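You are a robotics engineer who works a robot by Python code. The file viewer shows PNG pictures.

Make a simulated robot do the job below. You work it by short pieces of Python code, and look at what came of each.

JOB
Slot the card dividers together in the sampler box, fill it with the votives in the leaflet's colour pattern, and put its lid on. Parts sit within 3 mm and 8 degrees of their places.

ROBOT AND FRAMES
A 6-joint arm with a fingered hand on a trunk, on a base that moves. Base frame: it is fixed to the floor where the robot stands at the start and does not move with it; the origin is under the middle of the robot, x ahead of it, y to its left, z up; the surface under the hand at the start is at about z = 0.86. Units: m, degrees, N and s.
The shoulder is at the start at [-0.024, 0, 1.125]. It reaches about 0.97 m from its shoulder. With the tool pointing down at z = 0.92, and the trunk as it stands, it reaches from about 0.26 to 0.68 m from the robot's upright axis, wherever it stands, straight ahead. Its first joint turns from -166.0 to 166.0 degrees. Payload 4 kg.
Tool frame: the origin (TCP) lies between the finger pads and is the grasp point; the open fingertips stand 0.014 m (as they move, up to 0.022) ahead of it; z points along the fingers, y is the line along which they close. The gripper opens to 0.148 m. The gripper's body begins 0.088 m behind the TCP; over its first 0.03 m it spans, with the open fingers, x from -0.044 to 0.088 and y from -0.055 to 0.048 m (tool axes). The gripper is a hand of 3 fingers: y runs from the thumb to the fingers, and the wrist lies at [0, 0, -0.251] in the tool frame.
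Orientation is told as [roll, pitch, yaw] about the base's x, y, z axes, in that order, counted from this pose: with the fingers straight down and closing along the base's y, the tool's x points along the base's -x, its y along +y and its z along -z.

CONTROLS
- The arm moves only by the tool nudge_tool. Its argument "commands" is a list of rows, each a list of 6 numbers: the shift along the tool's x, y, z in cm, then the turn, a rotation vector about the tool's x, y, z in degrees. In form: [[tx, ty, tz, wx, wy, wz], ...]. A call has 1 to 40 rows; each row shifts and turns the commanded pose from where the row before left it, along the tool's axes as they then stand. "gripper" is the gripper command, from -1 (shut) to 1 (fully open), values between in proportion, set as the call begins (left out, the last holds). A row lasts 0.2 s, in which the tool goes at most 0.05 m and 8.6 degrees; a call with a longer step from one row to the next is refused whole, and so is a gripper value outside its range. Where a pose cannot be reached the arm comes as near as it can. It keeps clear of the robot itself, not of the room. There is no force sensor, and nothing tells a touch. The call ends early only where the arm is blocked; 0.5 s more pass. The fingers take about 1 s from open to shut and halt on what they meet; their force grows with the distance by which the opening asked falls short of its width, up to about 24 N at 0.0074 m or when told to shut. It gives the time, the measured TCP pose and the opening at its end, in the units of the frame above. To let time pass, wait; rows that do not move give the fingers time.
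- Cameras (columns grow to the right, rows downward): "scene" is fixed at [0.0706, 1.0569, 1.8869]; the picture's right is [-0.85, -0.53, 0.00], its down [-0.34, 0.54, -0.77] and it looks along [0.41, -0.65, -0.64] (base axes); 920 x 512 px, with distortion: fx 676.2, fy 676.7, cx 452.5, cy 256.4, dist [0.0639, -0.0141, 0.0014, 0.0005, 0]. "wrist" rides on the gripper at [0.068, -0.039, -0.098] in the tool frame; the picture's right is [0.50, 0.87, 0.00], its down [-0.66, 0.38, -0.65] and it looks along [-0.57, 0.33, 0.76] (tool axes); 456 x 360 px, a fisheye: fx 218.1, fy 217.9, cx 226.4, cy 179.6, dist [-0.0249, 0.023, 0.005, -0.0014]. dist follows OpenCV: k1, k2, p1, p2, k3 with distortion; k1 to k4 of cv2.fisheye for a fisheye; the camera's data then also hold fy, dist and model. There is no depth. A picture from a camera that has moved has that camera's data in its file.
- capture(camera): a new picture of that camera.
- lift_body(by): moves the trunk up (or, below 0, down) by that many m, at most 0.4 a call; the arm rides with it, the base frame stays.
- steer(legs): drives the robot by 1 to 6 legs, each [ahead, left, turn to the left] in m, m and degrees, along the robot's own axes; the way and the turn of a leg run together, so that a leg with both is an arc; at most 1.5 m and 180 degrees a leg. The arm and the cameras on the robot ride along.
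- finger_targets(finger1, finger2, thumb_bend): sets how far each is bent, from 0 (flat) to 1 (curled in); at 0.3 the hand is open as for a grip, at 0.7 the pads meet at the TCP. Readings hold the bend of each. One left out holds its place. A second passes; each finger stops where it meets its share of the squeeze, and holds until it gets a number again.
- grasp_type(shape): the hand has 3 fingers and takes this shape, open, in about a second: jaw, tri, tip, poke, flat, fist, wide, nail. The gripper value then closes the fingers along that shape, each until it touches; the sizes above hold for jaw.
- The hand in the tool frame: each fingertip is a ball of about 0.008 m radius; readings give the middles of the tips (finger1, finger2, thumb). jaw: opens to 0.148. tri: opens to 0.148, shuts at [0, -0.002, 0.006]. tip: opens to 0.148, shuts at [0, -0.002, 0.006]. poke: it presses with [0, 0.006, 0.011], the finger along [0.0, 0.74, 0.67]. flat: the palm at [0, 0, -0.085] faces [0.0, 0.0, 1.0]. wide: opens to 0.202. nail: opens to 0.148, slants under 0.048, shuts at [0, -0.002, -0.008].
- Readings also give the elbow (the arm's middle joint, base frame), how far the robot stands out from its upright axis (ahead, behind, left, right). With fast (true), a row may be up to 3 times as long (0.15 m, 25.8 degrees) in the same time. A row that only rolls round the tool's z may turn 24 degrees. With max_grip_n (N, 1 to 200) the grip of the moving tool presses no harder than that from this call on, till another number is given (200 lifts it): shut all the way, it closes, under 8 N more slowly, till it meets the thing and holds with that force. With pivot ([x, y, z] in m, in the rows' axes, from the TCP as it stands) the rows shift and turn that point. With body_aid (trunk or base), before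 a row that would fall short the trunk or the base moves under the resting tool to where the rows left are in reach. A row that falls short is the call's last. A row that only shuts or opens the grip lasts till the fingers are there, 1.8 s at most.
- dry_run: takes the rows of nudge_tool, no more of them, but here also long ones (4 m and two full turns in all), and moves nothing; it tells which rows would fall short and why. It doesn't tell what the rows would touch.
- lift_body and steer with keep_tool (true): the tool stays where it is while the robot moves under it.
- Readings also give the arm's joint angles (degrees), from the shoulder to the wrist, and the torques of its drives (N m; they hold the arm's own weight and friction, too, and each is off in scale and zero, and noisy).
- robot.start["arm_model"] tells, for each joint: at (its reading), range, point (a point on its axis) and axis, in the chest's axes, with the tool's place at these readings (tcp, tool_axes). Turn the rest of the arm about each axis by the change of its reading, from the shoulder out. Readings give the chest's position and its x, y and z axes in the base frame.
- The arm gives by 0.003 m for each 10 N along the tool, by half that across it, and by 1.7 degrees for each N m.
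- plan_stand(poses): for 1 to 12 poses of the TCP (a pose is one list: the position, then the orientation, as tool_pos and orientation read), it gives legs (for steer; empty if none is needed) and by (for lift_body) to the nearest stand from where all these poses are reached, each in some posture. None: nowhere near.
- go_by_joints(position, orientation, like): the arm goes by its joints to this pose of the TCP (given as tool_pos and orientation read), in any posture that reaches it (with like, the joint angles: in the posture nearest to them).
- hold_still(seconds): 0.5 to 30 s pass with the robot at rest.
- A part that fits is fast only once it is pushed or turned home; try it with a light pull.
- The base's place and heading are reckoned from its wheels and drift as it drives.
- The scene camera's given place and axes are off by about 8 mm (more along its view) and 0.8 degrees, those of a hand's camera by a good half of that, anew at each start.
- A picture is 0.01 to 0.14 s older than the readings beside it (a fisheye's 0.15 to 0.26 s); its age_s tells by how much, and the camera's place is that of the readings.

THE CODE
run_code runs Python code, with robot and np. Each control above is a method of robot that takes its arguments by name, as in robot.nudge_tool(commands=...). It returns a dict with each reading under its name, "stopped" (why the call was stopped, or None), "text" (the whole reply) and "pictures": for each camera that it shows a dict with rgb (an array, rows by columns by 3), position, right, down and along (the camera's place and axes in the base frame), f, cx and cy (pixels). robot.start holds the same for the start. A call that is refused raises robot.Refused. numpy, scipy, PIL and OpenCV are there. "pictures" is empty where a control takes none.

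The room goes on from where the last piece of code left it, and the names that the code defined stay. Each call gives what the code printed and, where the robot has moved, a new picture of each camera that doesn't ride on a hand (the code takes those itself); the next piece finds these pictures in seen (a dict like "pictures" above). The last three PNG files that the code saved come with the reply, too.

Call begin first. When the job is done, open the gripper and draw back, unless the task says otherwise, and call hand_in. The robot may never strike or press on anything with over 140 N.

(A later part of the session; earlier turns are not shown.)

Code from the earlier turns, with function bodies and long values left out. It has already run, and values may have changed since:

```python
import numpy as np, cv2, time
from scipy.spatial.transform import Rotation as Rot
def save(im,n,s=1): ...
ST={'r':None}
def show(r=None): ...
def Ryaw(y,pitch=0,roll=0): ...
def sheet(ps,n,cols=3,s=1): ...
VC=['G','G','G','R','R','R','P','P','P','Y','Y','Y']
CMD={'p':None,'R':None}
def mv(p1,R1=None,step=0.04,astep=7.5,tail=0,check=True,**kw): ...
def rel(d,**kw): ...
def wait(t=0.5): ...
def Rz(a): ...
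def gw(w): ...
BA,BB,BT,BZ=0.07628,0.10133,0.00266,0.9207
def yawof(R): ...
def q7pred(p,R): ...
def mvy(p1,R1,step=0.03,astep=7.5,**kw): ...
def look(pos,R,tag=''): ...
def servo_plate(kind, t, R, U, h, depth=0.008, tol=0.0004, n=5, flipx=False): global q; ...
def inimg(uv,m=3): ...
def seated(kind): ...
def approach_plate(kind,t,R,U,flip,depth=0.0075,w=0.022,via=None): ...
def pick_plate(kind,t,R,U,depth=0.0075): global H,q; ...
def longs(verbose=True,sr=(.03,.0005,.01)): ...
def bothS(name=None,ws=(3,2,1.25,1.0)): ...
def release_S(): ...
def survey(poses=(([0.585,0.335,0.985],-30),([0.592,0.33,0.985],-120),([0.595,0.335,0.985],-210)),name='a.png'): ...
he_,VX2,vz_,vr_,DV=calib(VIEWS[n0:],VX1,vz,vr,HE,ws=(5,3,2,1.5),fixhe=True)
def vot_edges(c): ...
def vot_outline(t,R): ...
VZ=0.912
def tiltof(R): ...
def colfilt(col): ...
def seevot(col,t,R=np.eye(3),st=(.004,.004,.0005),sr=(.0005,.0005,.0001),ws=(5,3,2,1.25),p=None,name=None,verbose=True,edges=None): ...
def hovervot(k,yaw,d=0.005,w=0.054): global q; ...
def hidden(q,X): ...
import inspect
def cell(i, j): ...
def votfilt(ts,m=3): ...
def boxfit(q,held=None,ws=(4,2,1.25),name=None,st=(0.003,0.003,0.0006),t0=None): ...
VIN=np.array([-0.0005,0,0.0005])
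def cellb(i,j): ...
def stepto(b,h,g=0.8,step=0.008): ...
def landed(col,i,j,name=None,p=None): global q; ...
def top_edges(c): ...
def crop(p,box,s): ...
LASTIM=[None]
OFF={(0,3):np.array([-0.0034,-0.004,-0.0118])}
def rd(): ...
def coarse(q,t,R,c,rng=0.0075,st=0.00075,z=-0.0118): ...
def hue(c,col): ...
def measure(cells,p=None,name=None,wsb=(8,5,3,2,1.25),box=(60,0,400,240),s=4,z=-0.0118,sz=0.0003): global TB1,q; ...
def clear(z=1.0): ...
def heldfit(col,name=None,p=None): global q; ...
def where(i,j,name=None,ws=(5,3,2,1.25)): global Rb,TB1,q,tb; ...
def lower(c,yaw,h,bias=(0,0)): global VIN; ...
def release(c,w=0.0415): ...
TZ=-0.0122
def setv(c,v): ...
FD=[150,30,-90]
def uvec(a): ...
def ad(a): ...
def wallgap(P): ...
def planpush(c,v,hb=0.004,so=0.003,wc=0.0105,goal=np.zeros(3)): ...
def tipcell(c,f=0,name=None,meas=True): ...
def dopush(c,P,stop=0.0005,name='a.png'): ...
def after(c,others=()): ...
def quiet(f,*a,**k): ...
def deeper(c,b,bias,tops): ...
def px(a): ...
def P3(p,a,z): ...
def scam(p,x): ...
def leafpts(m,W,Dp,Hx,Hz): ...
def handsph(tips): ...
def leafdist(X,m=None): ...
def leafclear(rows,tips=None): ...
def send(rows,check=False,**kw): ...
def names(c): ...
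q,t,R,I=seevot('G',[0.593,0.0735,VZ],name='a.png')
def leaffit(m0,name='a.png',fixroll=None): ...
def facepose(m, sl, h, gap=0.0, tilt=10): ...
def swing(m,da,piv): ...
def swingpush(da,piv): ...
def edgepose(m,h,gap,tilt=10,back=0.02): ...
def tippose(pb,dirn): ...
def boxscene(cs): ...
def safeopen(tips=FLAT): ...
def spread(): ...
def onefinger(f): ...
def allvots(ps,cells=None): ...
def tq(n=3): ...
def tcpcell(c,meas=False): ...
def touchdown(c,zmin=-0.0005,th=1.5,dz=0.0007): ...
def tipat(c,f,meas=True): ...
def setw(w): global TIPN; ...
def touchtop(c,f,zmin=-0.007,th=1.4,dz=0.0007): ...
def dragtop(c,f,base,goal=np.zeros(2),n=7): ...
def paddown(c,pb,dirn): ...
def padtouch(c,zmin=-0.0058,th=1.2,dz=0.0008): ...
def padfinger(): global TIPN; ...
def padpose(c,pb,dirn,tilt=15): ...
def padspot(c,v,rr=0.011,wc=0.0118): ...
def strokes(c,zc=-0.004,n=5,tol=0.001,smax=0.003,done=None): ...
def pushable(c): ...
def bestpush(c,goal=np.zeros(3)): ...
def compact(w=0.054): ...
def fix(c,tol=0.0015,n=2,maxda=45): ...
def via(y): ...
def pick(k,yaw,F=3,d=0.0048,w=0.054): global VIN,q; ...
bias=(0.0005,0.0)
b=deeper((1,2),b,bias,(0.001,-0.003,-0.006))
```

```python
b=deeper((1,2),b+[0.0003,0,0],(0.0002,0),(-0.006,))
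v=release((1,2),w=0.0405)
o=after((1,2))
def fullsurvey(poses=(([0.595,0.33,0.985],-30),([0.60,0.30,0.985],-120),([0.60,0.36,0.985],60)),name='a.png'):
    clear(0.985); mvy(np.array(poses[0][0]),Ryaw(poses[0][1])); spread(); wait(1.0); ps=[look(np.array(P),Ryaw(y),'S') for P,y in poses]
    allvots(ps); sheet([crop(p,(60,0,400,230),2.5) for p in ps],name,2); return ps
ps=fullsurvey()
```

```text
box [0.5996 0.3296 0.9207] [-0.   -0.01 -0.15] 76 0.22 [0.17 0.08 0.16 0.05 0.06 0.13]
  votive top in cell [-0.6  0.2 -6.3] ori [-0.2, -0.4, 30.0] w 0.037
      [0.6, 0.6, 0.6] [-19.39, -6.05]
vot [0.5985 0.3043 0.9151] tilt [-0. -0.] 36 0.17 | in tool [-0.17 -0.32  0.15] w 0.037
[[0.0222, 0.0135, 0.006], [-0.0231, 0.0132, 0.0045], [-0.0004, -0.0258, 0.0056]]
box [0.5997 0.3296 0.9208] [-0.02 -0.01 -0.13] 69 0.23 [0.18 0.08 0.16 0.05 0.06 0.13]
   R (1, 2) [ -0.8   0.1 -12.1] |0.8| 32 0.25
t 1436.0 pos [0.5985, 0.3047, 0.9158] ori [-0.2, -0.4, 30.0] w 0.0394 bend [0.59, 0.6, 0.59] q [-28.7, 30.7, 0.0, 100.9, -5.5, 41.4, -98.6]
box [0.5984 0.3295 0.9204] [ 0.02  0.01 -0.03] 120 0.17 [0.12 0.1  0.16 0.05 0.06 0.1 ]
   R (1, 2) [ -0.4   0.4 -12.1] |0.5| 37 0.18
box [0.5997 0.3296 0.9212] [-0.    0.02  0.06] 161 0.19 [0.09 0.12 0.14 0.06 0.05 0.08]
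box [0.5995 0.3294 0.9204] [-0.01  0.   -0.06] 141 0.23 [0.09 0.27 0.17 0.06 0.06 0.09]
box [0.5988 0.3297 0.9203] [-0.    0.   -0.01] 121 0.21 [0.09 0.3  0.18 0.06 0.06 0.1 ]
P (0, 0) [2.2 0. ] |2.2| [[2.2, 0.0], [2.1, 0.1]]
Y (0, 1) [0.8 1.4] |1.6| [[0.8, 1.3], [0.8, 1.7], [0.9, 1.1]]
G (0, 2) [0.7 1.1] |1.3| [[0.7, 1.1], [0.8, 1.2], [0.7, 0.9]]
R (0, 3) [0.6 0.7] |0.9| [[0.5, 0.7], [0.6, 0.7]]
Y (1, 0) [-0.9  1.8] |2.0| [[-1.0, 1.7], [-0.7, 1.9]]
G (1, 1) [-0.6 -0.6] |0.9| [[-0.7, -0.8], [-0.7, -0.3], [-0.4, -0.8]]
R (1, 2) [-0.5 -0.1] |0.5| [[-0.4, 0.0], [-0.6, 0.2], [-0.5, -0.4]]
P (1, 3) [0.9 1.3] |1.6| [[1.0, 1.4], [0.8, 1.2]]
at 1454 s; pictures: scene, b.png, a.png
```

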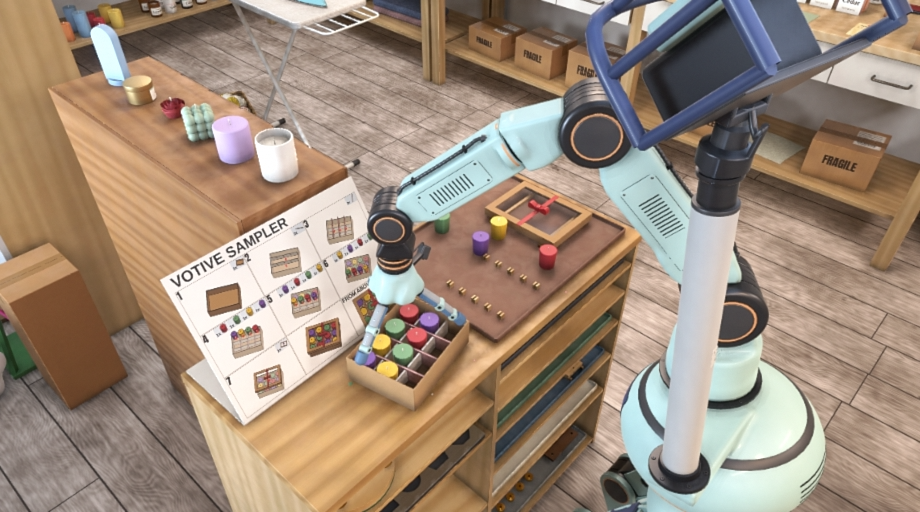

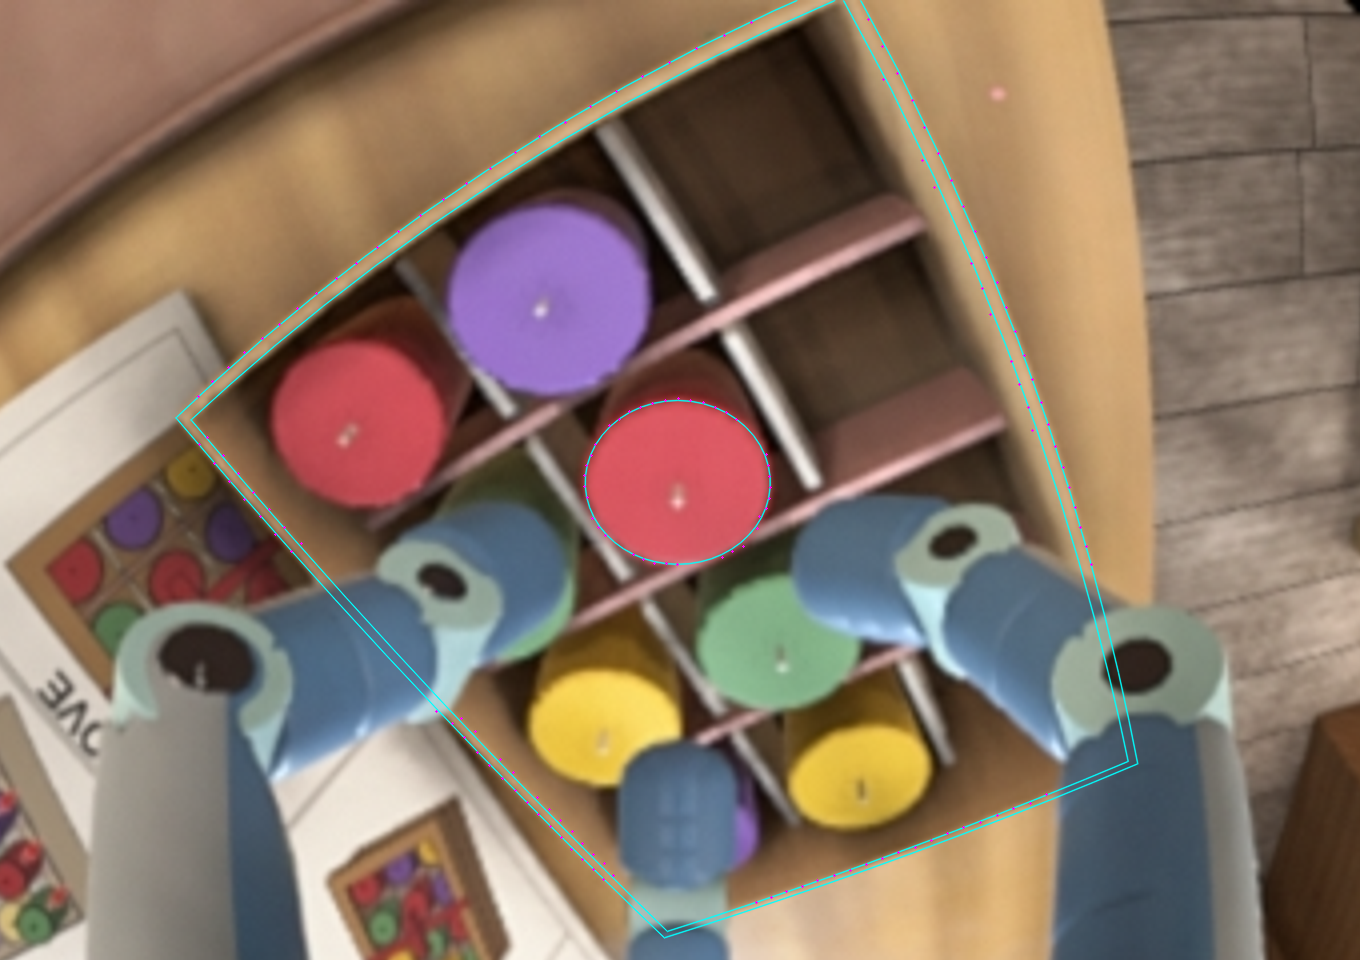

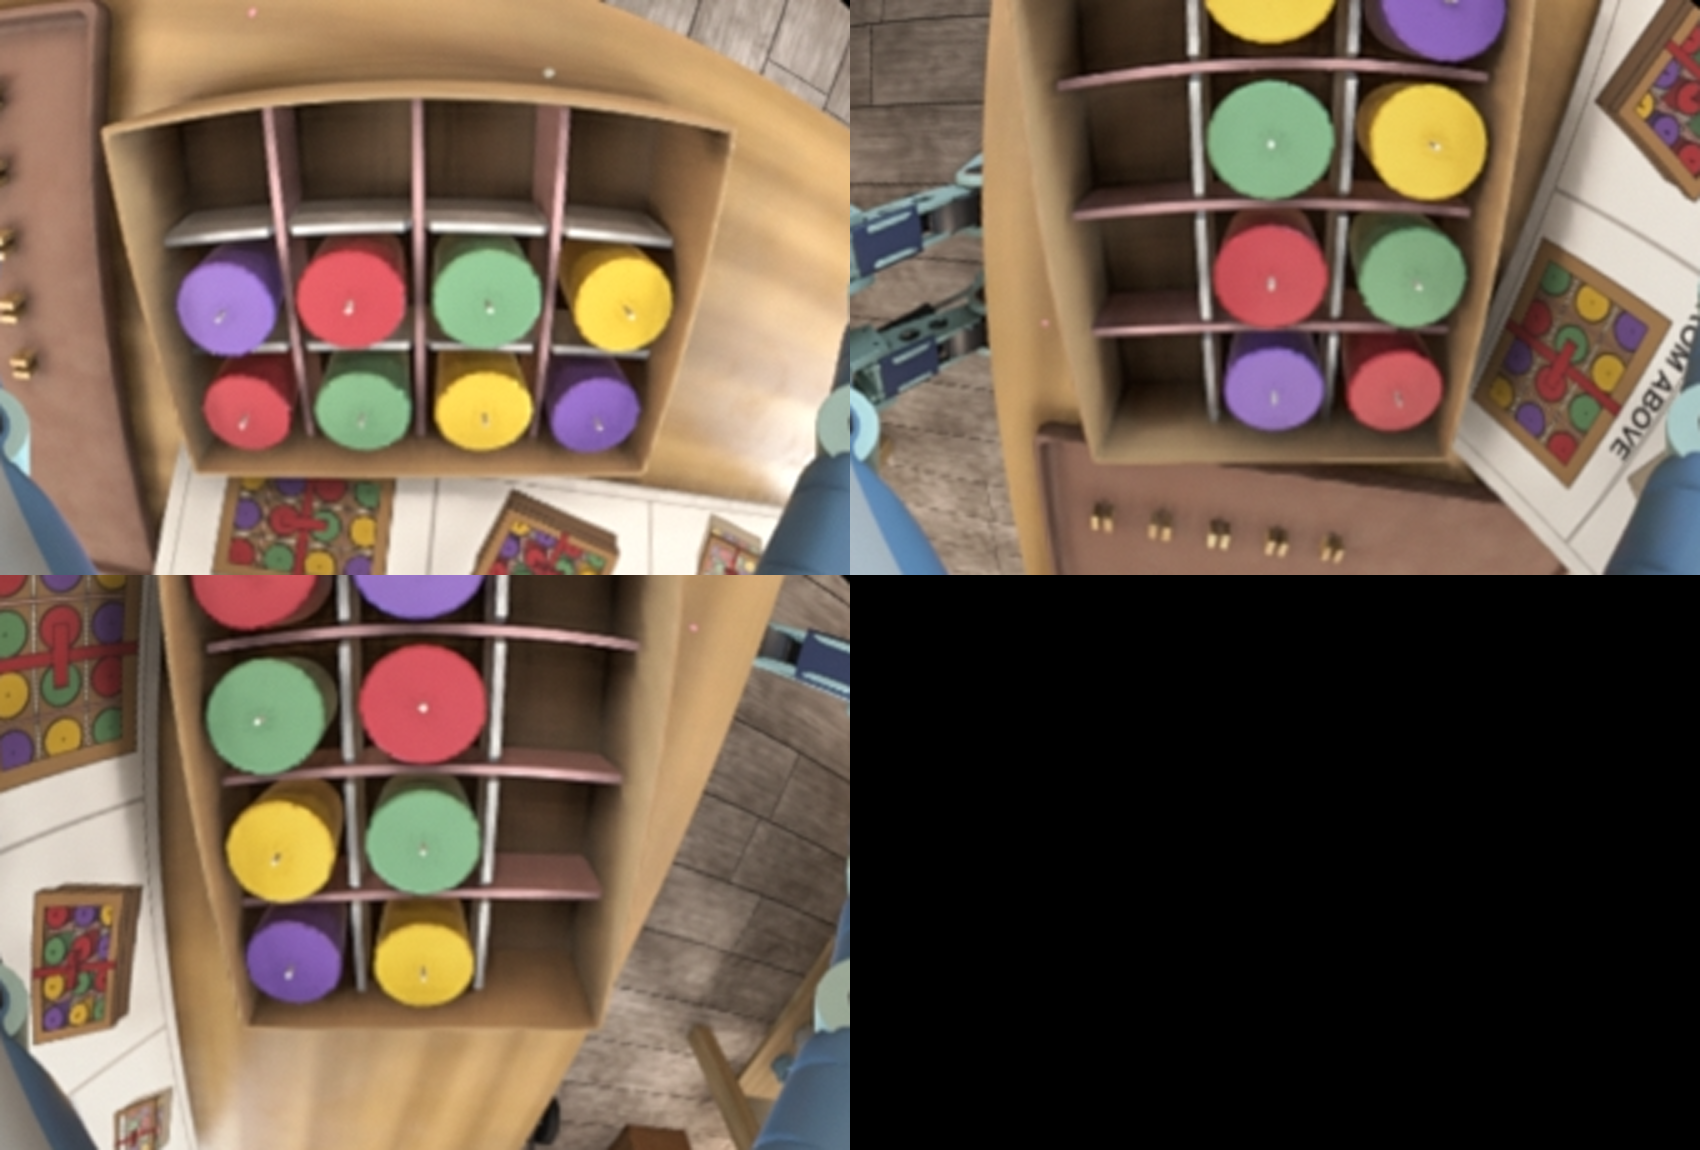

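```python
tb,Rb=np.r_[0.5993,0.3296,BZ],Rz(0.0)
print(q7pred(cell(2,0),Ryaw(105)),q7pred(cell(2,3),Ryaw(-165)))
t=quiet(pick,1,0,F=3)
def tiltto(dirn,a):
    ax=np.cross([0,0,1],Rb@uvec(dirn)); mv(CMD['p'],Rot.from_rotvec(np.radians(a)*ax).as_matrix()@CMD['R'],astep=1.0)
def settleat(c,bias,top,n=4):
    bias=np.r_[bias,0]; b=where(*c,'a.png')-bias
    for k in range(n):
        if np.hypot(*b[:2])<0.0009 and abs(b[2]-top)<0.0008: break
        stepto(b,b[2]+0.8*(top-b[2]),0.6,0.002); b=where(*c,'a.png')-bias
    print(ST['r']['joint torques'][1:4:2],ST['r']['bend']); return b
bias=(0.0005,-0.0005)
b=quiet(lower,(2,0),105,0.021,bias=bias); print(ST['r']['joint torques'][1:4:2])
tiltto(135,3); b=settleat((2,0),bias,0.018-VIN[2])
```

```text
-165.52769211472128 87.88925268950163
vot [ 0.7598 -0.056   0.9122] tilt [-0. -0.] 41 0.13 | in tool [-0.3   0.36  0.59] w 0.035
t 1472.2 pos [0.7603, -0.0563, 0.9129] ori [0.2, -0.1, -0.1] w 0.035 bend [0.61, 0.6, 0.61] q [6.7, 56.5, 0.0, 47.5, 1.1, 68.4, -108.2]
vot [ 0.7595 -0.0567  0.9216] tilt [ 0. -0.] 35 0.11 | in tool [-0.25  0.3   0.47] w 0.035
  votive top in cell [ 0.3 -0.6 20.3] ori [-0.4, -0.2, 105.1] w 0.0366
vot [0.5488 0.4048 0.9406] tilt [-0. -0.] 38 0.14 | in tool [-1.11  0.25  1.13] w 0.0366
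[[0.0218, 0.012, 0.0063], [-0.023, 0.0131, 0.0064], [0.0003, -0.0257, 0.0061]]
[-18.41, -6.14]
box [0.5981 0.3294 0.9204] [-0.   0.  -0.1] 67 0.22 [0.12 0.33 0.32 0.06 0.06 0.17]
  votive top in cell [ 0.3 -0.5 19.9] ori [-1.6, 2.4, 104.9] w 0.0366
box [0.5985 0.3297 0.9209] [ 0.    0.   -0.14] 66 0.23 [0.13 0.35 0.32 0.06 0.06 0.17]
  votive top in cell [ 0.8 -0.6 18.1] ori [-1.6, 2.4, 104.9] w 0.0366
box [0.5983 0.3309 0.921 ] [ 0.   0.  -0.2] 64 0.25 [0.13 0.36 0.34 0.06 0.06 0.18]
  votive top in cell [ 0.7 -1.  17.2] ori [-1.6, 2.4, 104.9] w 0.0366
[-18.3, -5.83] [0.61, 0.6, 0.6]
at 1493 s; pictures: scene, b.png, a.png
```

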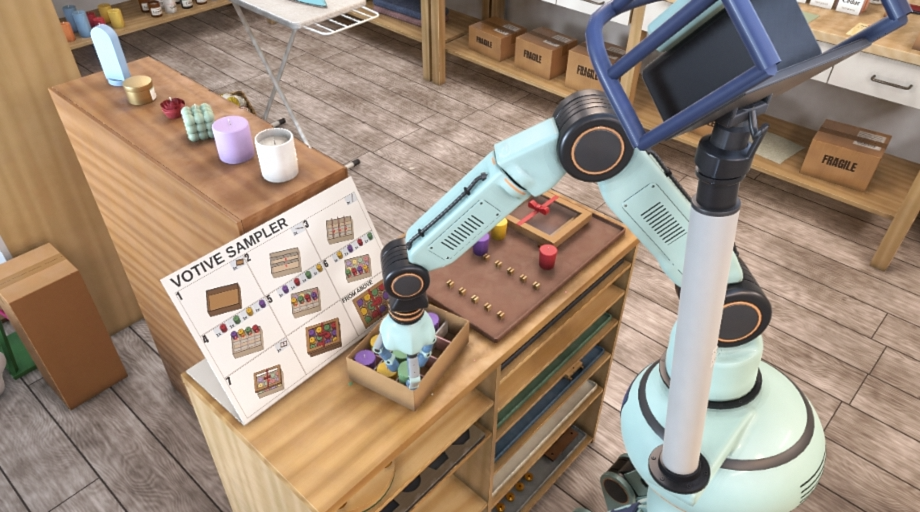

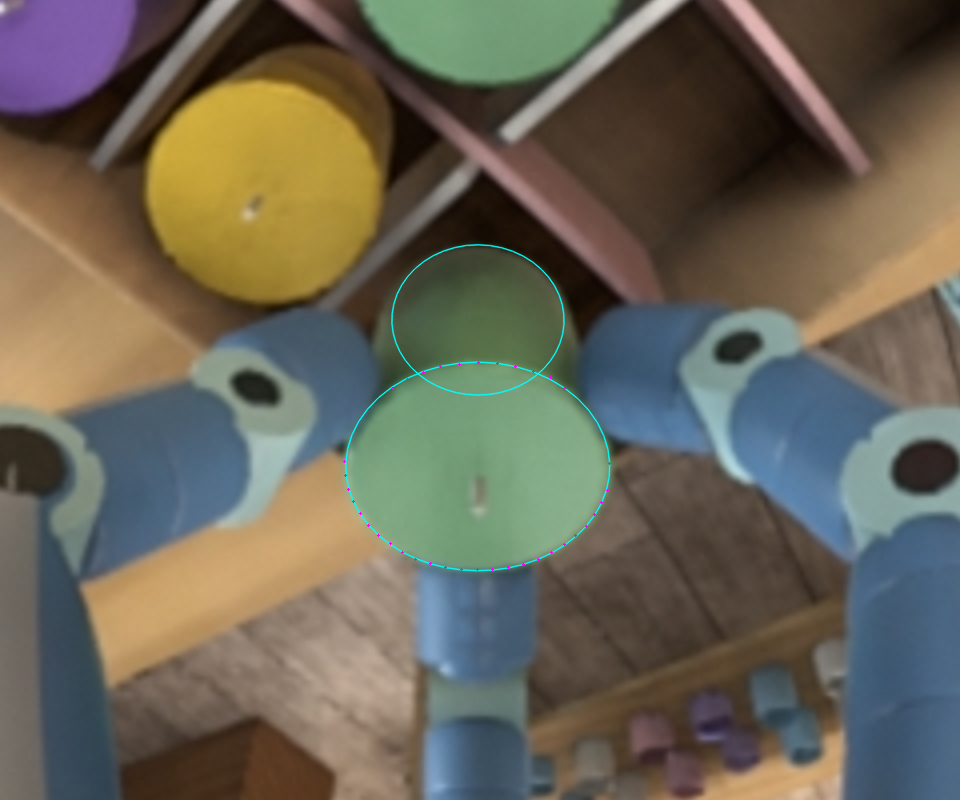

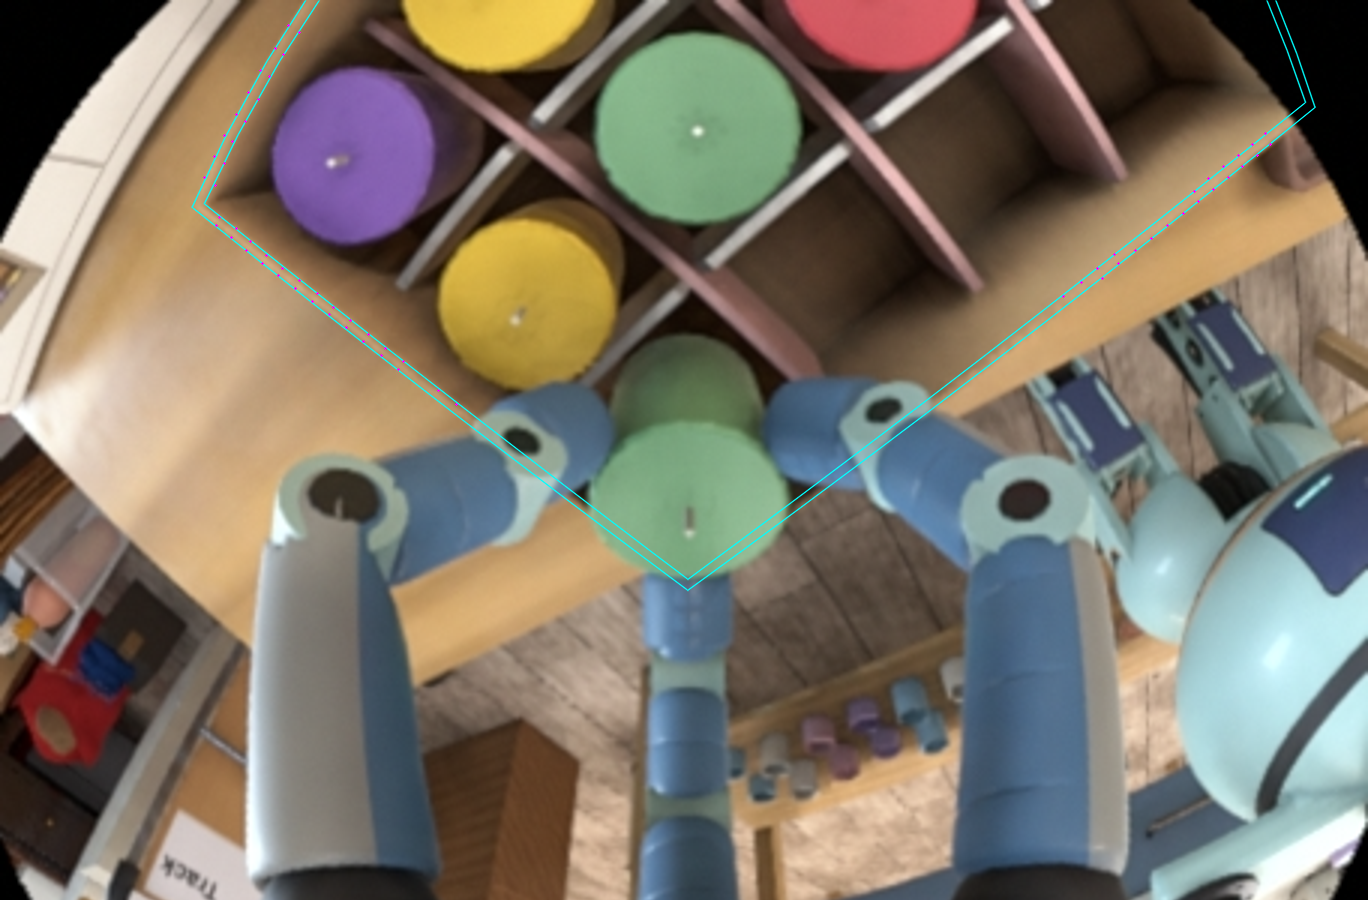

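```python
v=release((2,0),w=0.041)
o=after((2,0),[(1,0),(1,1),(0,0)])
print(bestpush((2,0)))
```

```text
box [0.5983 0.3306 0.9216] [0.01 0.   0.02] 80 0.23 [0.12 0.22 0.21 0.06 0.06 0.11]
   G (2, 0) [  2.5   3.1 -12.1] |4.0| 39 0.24
t 1494.7 pos [0.5502, 0.4048, 0.9394] ori [-1.6, 2.4, 104.9] w 0.0418 bend [0.59, 0.59, 0.58] q [-42.8, 28.7, 0.0, 102.1, -11.7, 43.3, -155.1]
box [0.5991 0.3299 0.9199] [-0.01  0.    0.01] 127 0.18 [0.12 0.13 0.23 0.06 0.06 0.08]
   G (2, 0) [  2.2   3.  -12.2] |3.7| 48 0.14
   Y (1, 0) [ -0.8   1.7 -12.1] |1.9| 48 0.19
   G (1, 1) [ -0.6  -0.8 -12.1] |1.0| 48 0.2
   P (0, 0) [  2.   -0.1 -12.2] |2.0| 47 0.2
None
at 1498 s; pictures: scene, a.png, b.png
```

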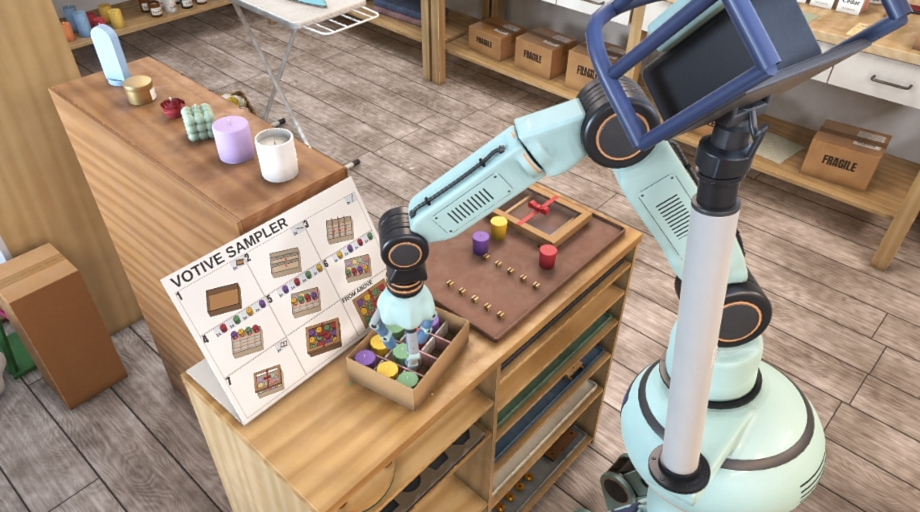

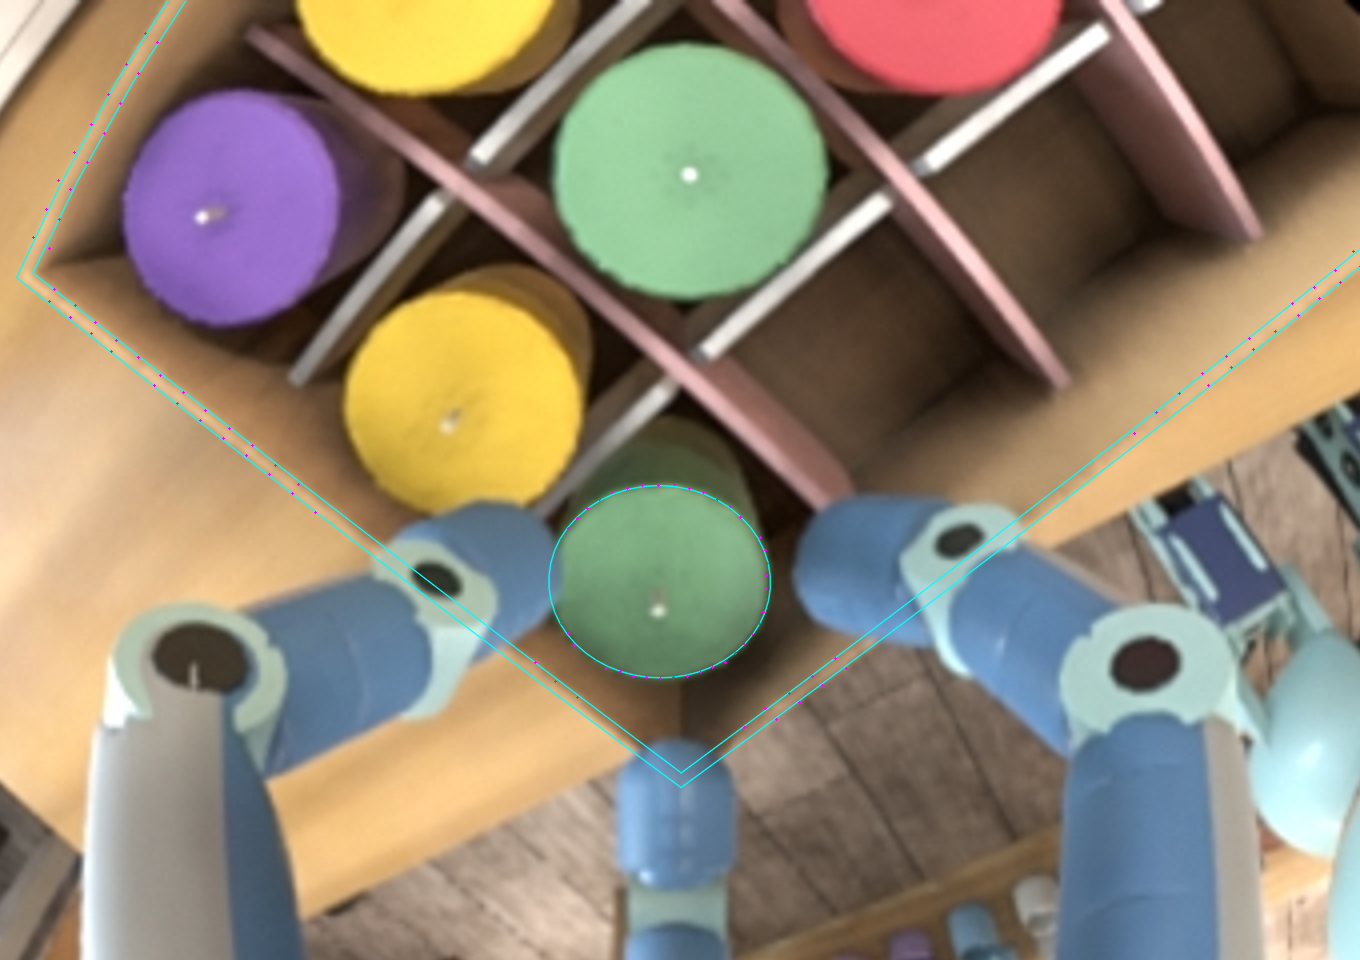

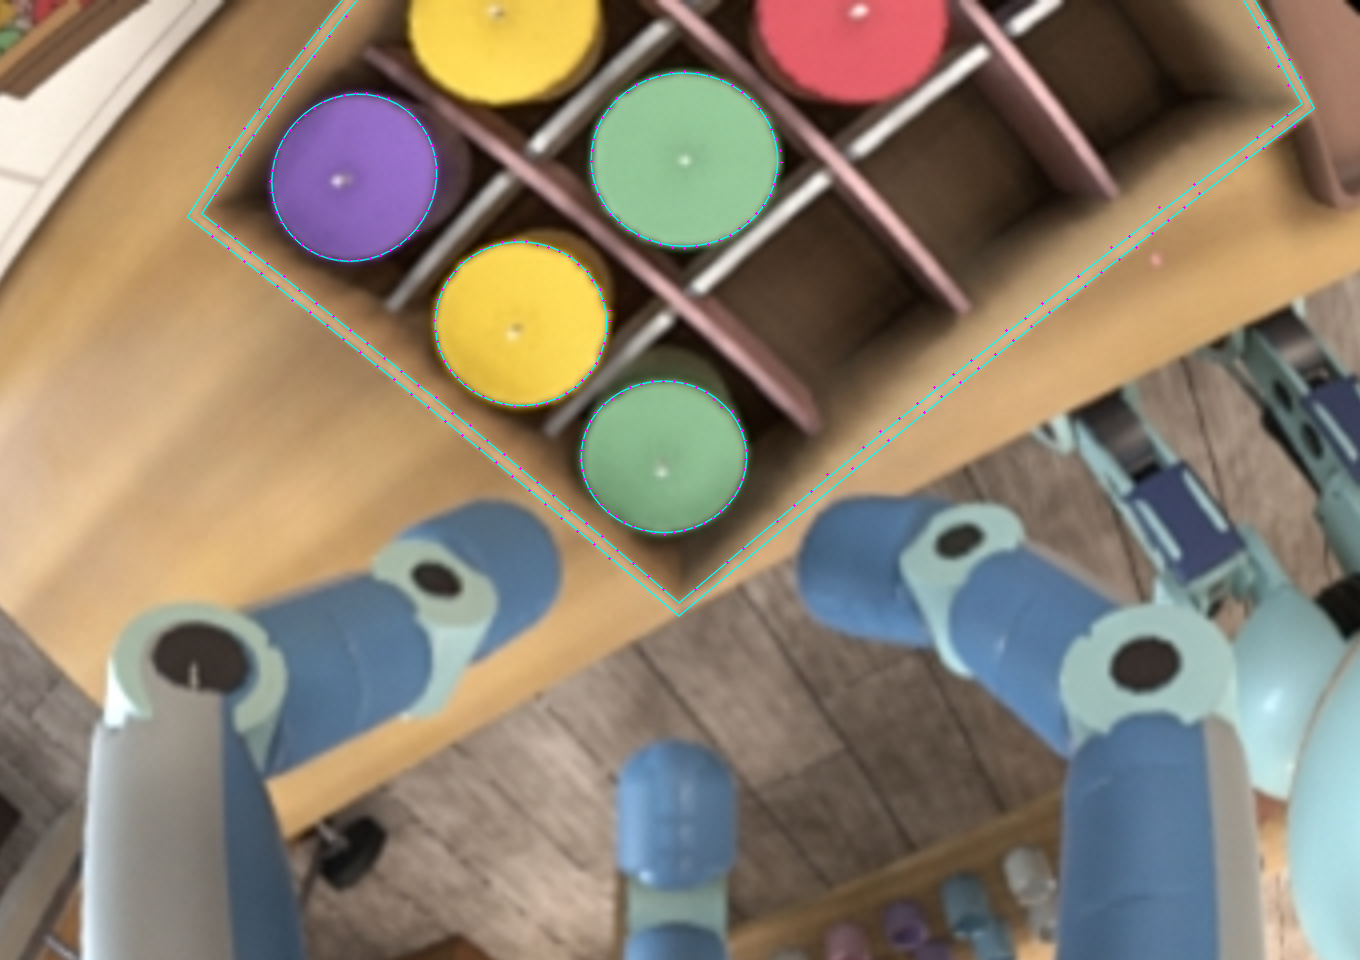

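```python
def nailsetup(c,f,fdir,w=0.06):
    clear(0.985); compact(); R=Ryaw(fdir-FD[f]+yawof(Rb@Ryaw(0))); r=0.008+w/2
    T=np.array([[r*0.866,r*0.5,0.006],[-r*0.866,r*0.5,0.006]])[f]
    pb=padspot(c,OFF[c],0.009,0.0122); pb[2]=0.05
    mvy(cell(*c)+Rb@pb-R@T,R); setw(w)
def nailstroke(c,f,zc=-0.003,L=0.009,step=0.0003,goal=np.zeros(2)):
    b,v=tipat(c,f); e=np.r_[v[:2]-goal,0]; u=-e/np.linalg.norm(e)
    P=cellb(*c)+np.r_[v[:2],0]-u*0.010; wc=0.0122
    P[0]=np.clip(P[0],-0.0736+wc,0.0736-wc); P[1]=np.clip(P[1],-0.0986+wc,0.0986-wc); tgt=P-cellb(*c)
    if b[2]>0.02:
        tgt[2]=0.016; rel(Rb@(tgt-b),step=0.01); b,v=tipat(c,f)
    tgt[2]=b[2]
    if np.hypot(*(tgt-b)[:2])>0.001: rel(Rb@((tgt-b)*0.85),step=0.003,check=False); b,v=tipat(c,f)
    if b[2]>0.004: tgt[2]=0.002; d=tgt-b; d[:2]*=0.6; rel(Rb@d,step=0.004,check=False); b,v=tipat(c,f)
    base,_=tq(2); rel([0,0,zc-b[2]],step=0.001,check=False); b1,v1=tipat(c,f); m1=tq(2)[0]-base
    rel(Rb@(u*L),step=step,check=False); b2,v2=tipat(c,f); m2=tq(2)[0]-base
    rel([0,0,0.005],step=0.0015,check=False); b3,v3=tipat(c,f)
    print('ball',(b1*1000).round(1),(b2*1000).round(1),'load %.1f %.1f'%(m1,m2),'vot',*[(x[:2]*1000).round(1) for x in (v,v1,v2,v3)],'box',TB1[0].round(4),ST['r']['bend'])
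    setv(c,v3); return v3
c=(2,0); nailsetup(c,1,270)
v=nailstroke(c,1); v=nailstroke(c,1,step=0.001); save(LASTIM[0],'a.png')
```

```text
ball [11.2  7.5 -1.8] [ 4.8  1.5 -1.7] load 2.7 2.5 vot [3.3 2.4] [3.1 1.3] [ 2.3 -0.6] [ 2.5 -0.3] box [0.5986 0.3293 0.9206] [0.54, 0.54, 0.54]
ball [10.5 -0.6 -2.4] [ 2.4  0.8 -2.3] load 0.4 2.3 vot [2.2 0.8] [2.2 1.1] [ 1.8 -0.7] [ 2.  -0.5] box [0.5985 0.329  0.9202] [0.54, 0.54, 0.54]
at 1534 s; pictures: scene, a.png
```

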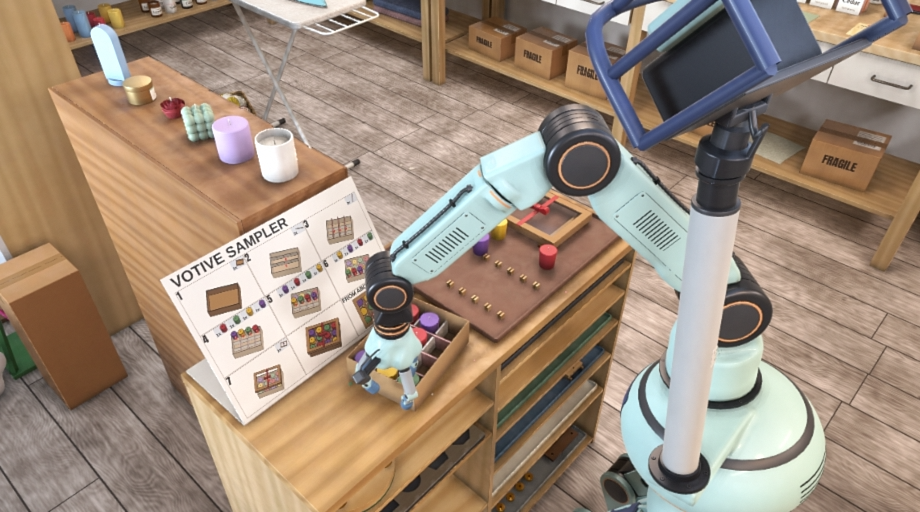

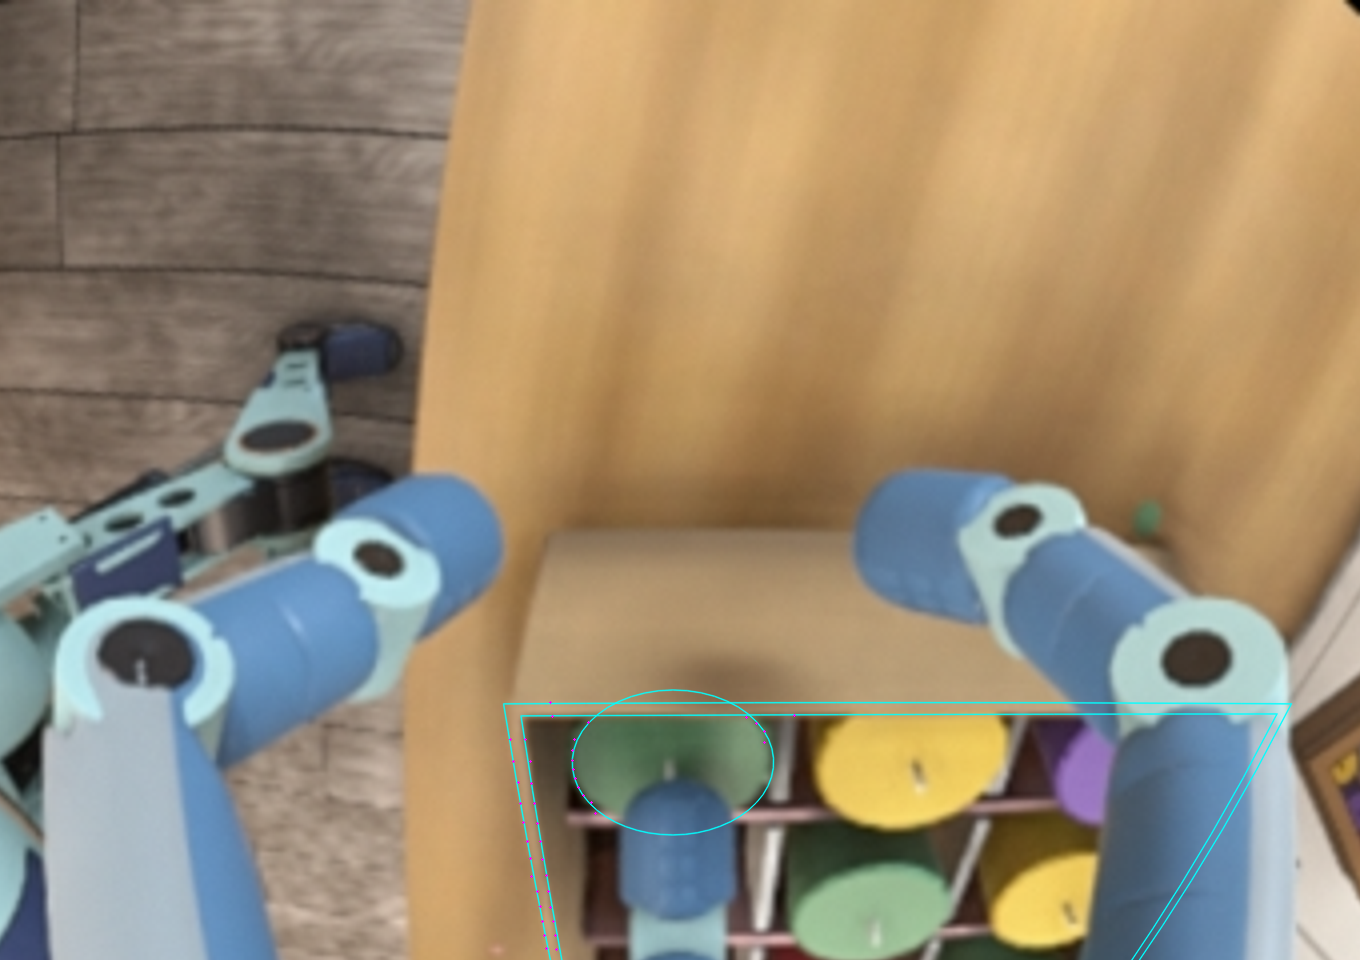

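```python
rel([0,0,0.05],step=0.012); p=look(np.array([0.56,0.375,0.99]),Ryaw(-120),'M'); o=measure([(2,0),(1,0)],p,z=TZ,name='a.png'); setv((2,0),o[(2,0)])
```

```text
box [0.5982 0.3289 0.9206] [ 0.02 -0.    0.1 ] 108 0.27 [0.12 0.19 0.22 0.05 0.06 0.09]
   G (2, 0) [  1.2   2.4 -12.3] |2.6| 46 0.23
   Y (1, 0) [ -0.7   1.9 -12.1] |2.0| 45 0.19
at 1537 s; pictures: scene, a.png
```

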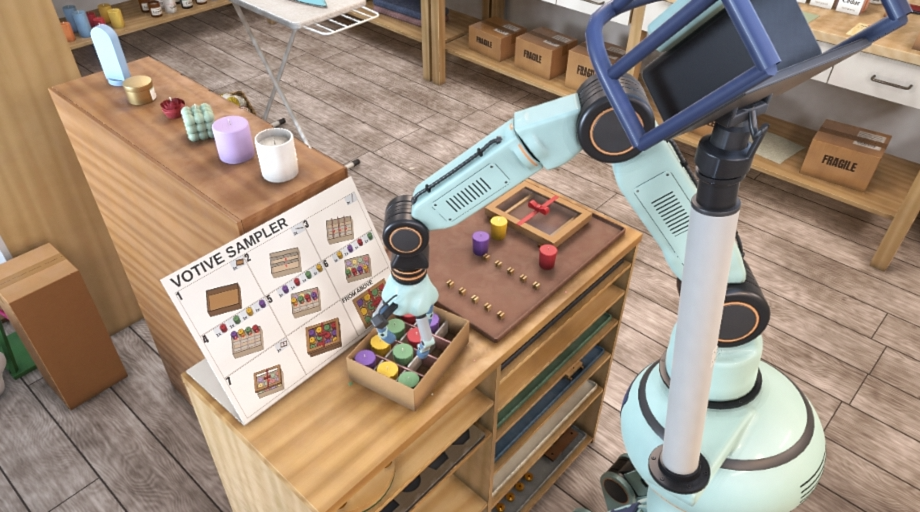

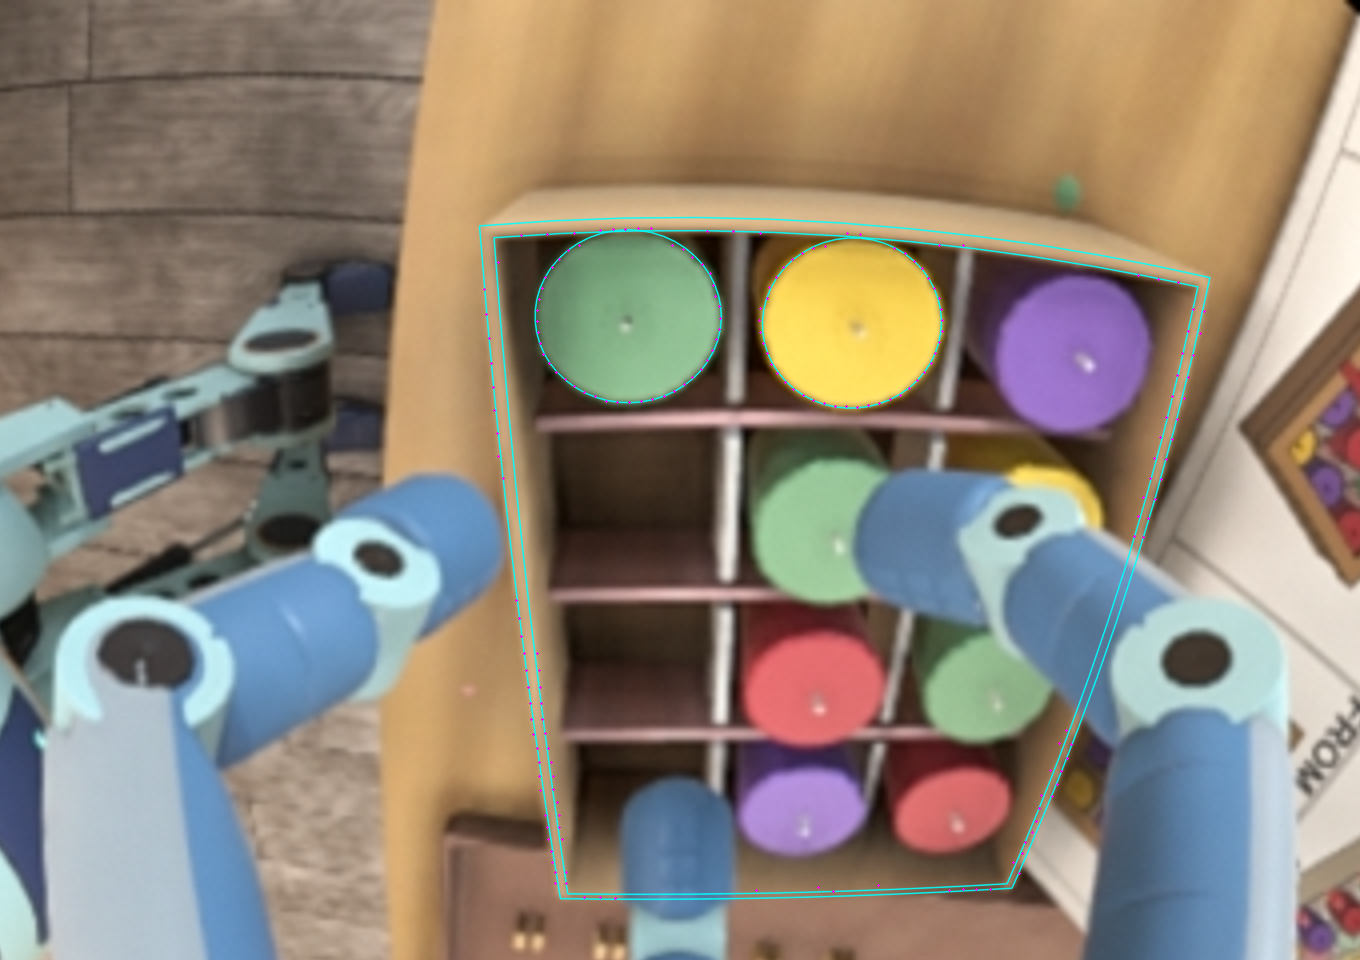

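```python
def nailstrokes(c,f,n,zc=-0.0032,L=0.010,step=0.0005):
    v=OFF[c]; u=-np.r_[v[:2],0]/np.hypot(*v[:2]); P=cellb(*c)+np.r_[v[:2],0]-u*0.011; wc=0.0122
    P[0]=np.clip(P[0],-0.0736+wc,0.0736-wc); P[1]=np.clip(P[1],-0.0986+wc,0.0986-wc); tgt=P-cellb(*c)
    for k in range(n):
        b,_=tipat(c,f,False)
        if b[2]>0.02: tgt[2]=0.016; rel(Rb@(tgt-b),step=0.012); b,_=tipat(c,f,False)
        tgt[2]=b[2]
        if np.hypot(*(tgt-b)[:2])>0.001: rel(Rb@((tgt-b)*0.9),step=0.003,check=False); b,_=tipat(c,f,False)
        if b[2]>0.004: tgt[2]=0.002; d=tgt-b; d[:2]*=0.6; rel(Rb@d,step=0.004,check=False); b,_=tipat(c,f,False)
        base,_=tq(2); rel([0,0,zc-b[2]],step=0.001,check=False); b1,_=tipat(c,f,False); m1=tq(2)[0]-base
        if m1<1.5: rel([0,0,-0.0008],check=False); wait(); m1=tq(2)[0]-base
        rel(Rb@(u*L),step=step,check=False); b2,_=tipat(c,f,False); m2=tq(1)[0]-base
        rel([0,0,0.0055],step=0.0015,check=False)
        print(c,'ball',(b1*1000).round(1),(b2*1000).round(1),'load %.1f %.1f'%(m1,m2),'box',TB1[0].round(4),ST['r']['bend'])
    rel([0,0,0.045],step=0.012,check=False)
def nailgo(c,f):
    pb=padspot(c,OFF[c],0.009,0.0122); pb[2]=0.045; mv(cell(*c)+Rb@pb-CMD['R']@TIPN[f])
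nailgo((2,0),1); nailstrokes((2,0),1,3)
nailgo((1,0),1); nailstrokes((1,0),1,2)
p=look(np.array([0.575,0.365,0.99]),Ryaw(-120),'M'); o=measure([(2,0),(1,0),(0,0)],p,z=TZ,name='a.png')
for k in o: setv(k,o[k])
```

```text
(2, 0) ball [ 6.  11.1 -1.3] [ 1.1  1.4 -2.1] load 2.1 3.5 box [0.5981 0.3294 0.921 ] [0.54, 0.54, 0.54]
(2, 0) ball [ 4.5 11.7 -2.1] [ 0.1  1.1 -2. ] load 2.0 2.8 box [0.5987 0.3301 0.9202] [0.54, 0.54, 0.54]
(2, 0) ball [ 5.4 12.1 -1.9] [ 0.9  2.2 -1.9] load 2.4 4.3 box [0.5986 0.3284 0.921 ] [0.54, 0.54, 0.54]
(1, 0) ball [-5.2 10.8 -2.3] [-0.3  2.4 -2. ] load 2.6 4.4 box [0.5992 0.329  0.9203] [0.54, 0.54, 0.54]
(1, 0) ball [-4.5  9.4 -2.1] [-1.5  1.7 -1.8] load 3.0 5.5 box [0.5983 0.3289 0.921 ] [0.54, 0.53, 0.54]
box [0.6007 0.3284 0.9211] [0.   0.   0.18] 122 0.26 [0.12 0.16 0.2  0.05 0.06 0.09]
   G (2, 0) [ -1.   -0.1 -12.3] |1.0| 47 0.24
   Y (1, 0) [ -0.   -0.4 -12.2] |0.4| 48 0.23
   P (0, 0) [  2.3   0.2 -12.2] |2.3| 48 0.21
at 1602 s; pictures: scene, a.png
```

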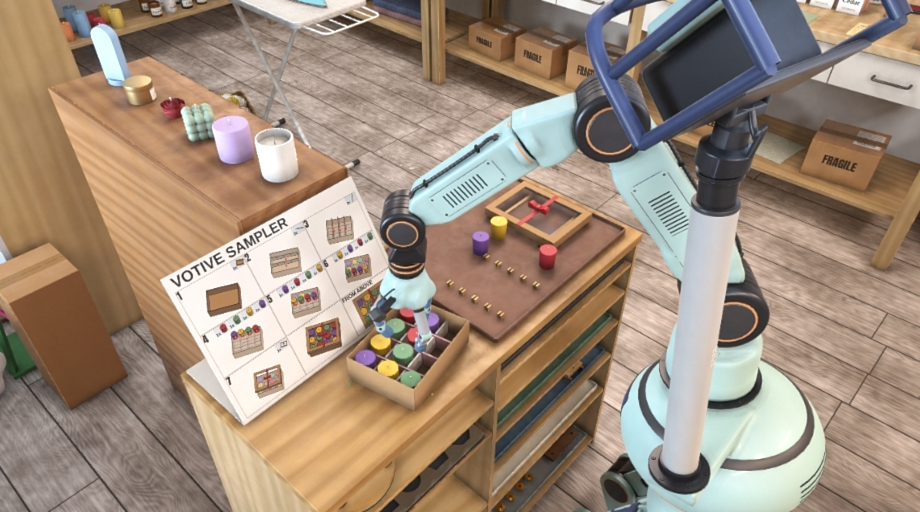

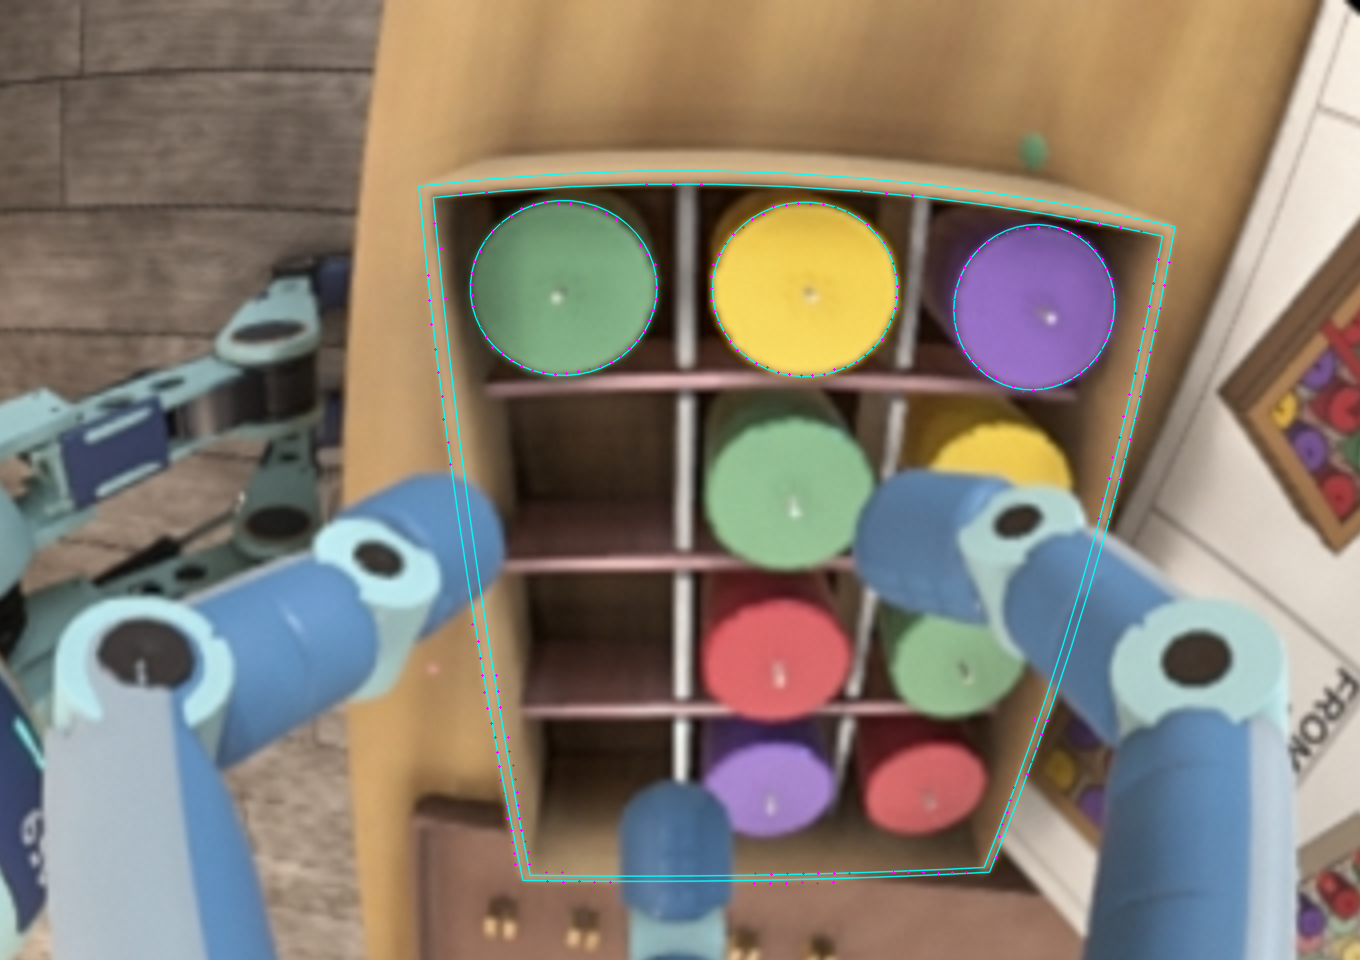

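```python
nailgo((0,0),1); nailstrokes((0,0),1,2,L=0.009)
p=look(np.array([0.60,0.365,0.99]),Ryaw(-120),'M'); o=measure([(2,0),(1,0),(0,0)],p,z=TZ)
for k in o: setv(k,o[k])
t=quiet(pick,11,-160,F=3)
```

```text
(0, 0) ball [11.9 -0.6 -1.8] [ 3.3 -2.3 -1.3] load 2.1 4.6 box [0.599  0.3294 0.9204] [0.54, 0.54, 0.54]
(0, 0) ball [11.3  5.2 -2.2] [ 3.   0.4 -2. ] load 2.9 3.7 box [0.599  0.3288 0.9206] [0.54, 0.54, 0.54]
box [0.5989 0.3288 0.9209] [ 0.03 -0.    0.15] 118 0.24 [0.12 0.15 0.2  0.05 0.06 0.09]
   G (2, 0) [ -1.6  -0.7 -12.3] |1.7| 46 0.32
   Y (1, 0) [ -0.3  -0.5 -12.2] |0.6| 48 0.19
   P (0, 0) [  1.   -0.1 -12.2] |1.0| 44 0.15
vot [ 0.6299 -0.105   0.912 ] tilt [0. 0.] 49 0.15 | in tool [-0.34 -0.05  1.41] w 0.0351
t 1646.4 pos [0.6305, -0.1037, 0.9138] ori [0.0, 0.5, -159.8] w 0.0351 bend [0.6, 0.6, 0.6] q [15.4, 38.8, 0.0, 83.9, 3.2, 49.6, 41.3]
vot [ 0.6299 -0.1057  0.9217] tilt [0. 0.] 36 0.16 | in tool [-0.04 -0.4   1.05] w 0.0353
at 1648 s; pictures: scene, a.png
```

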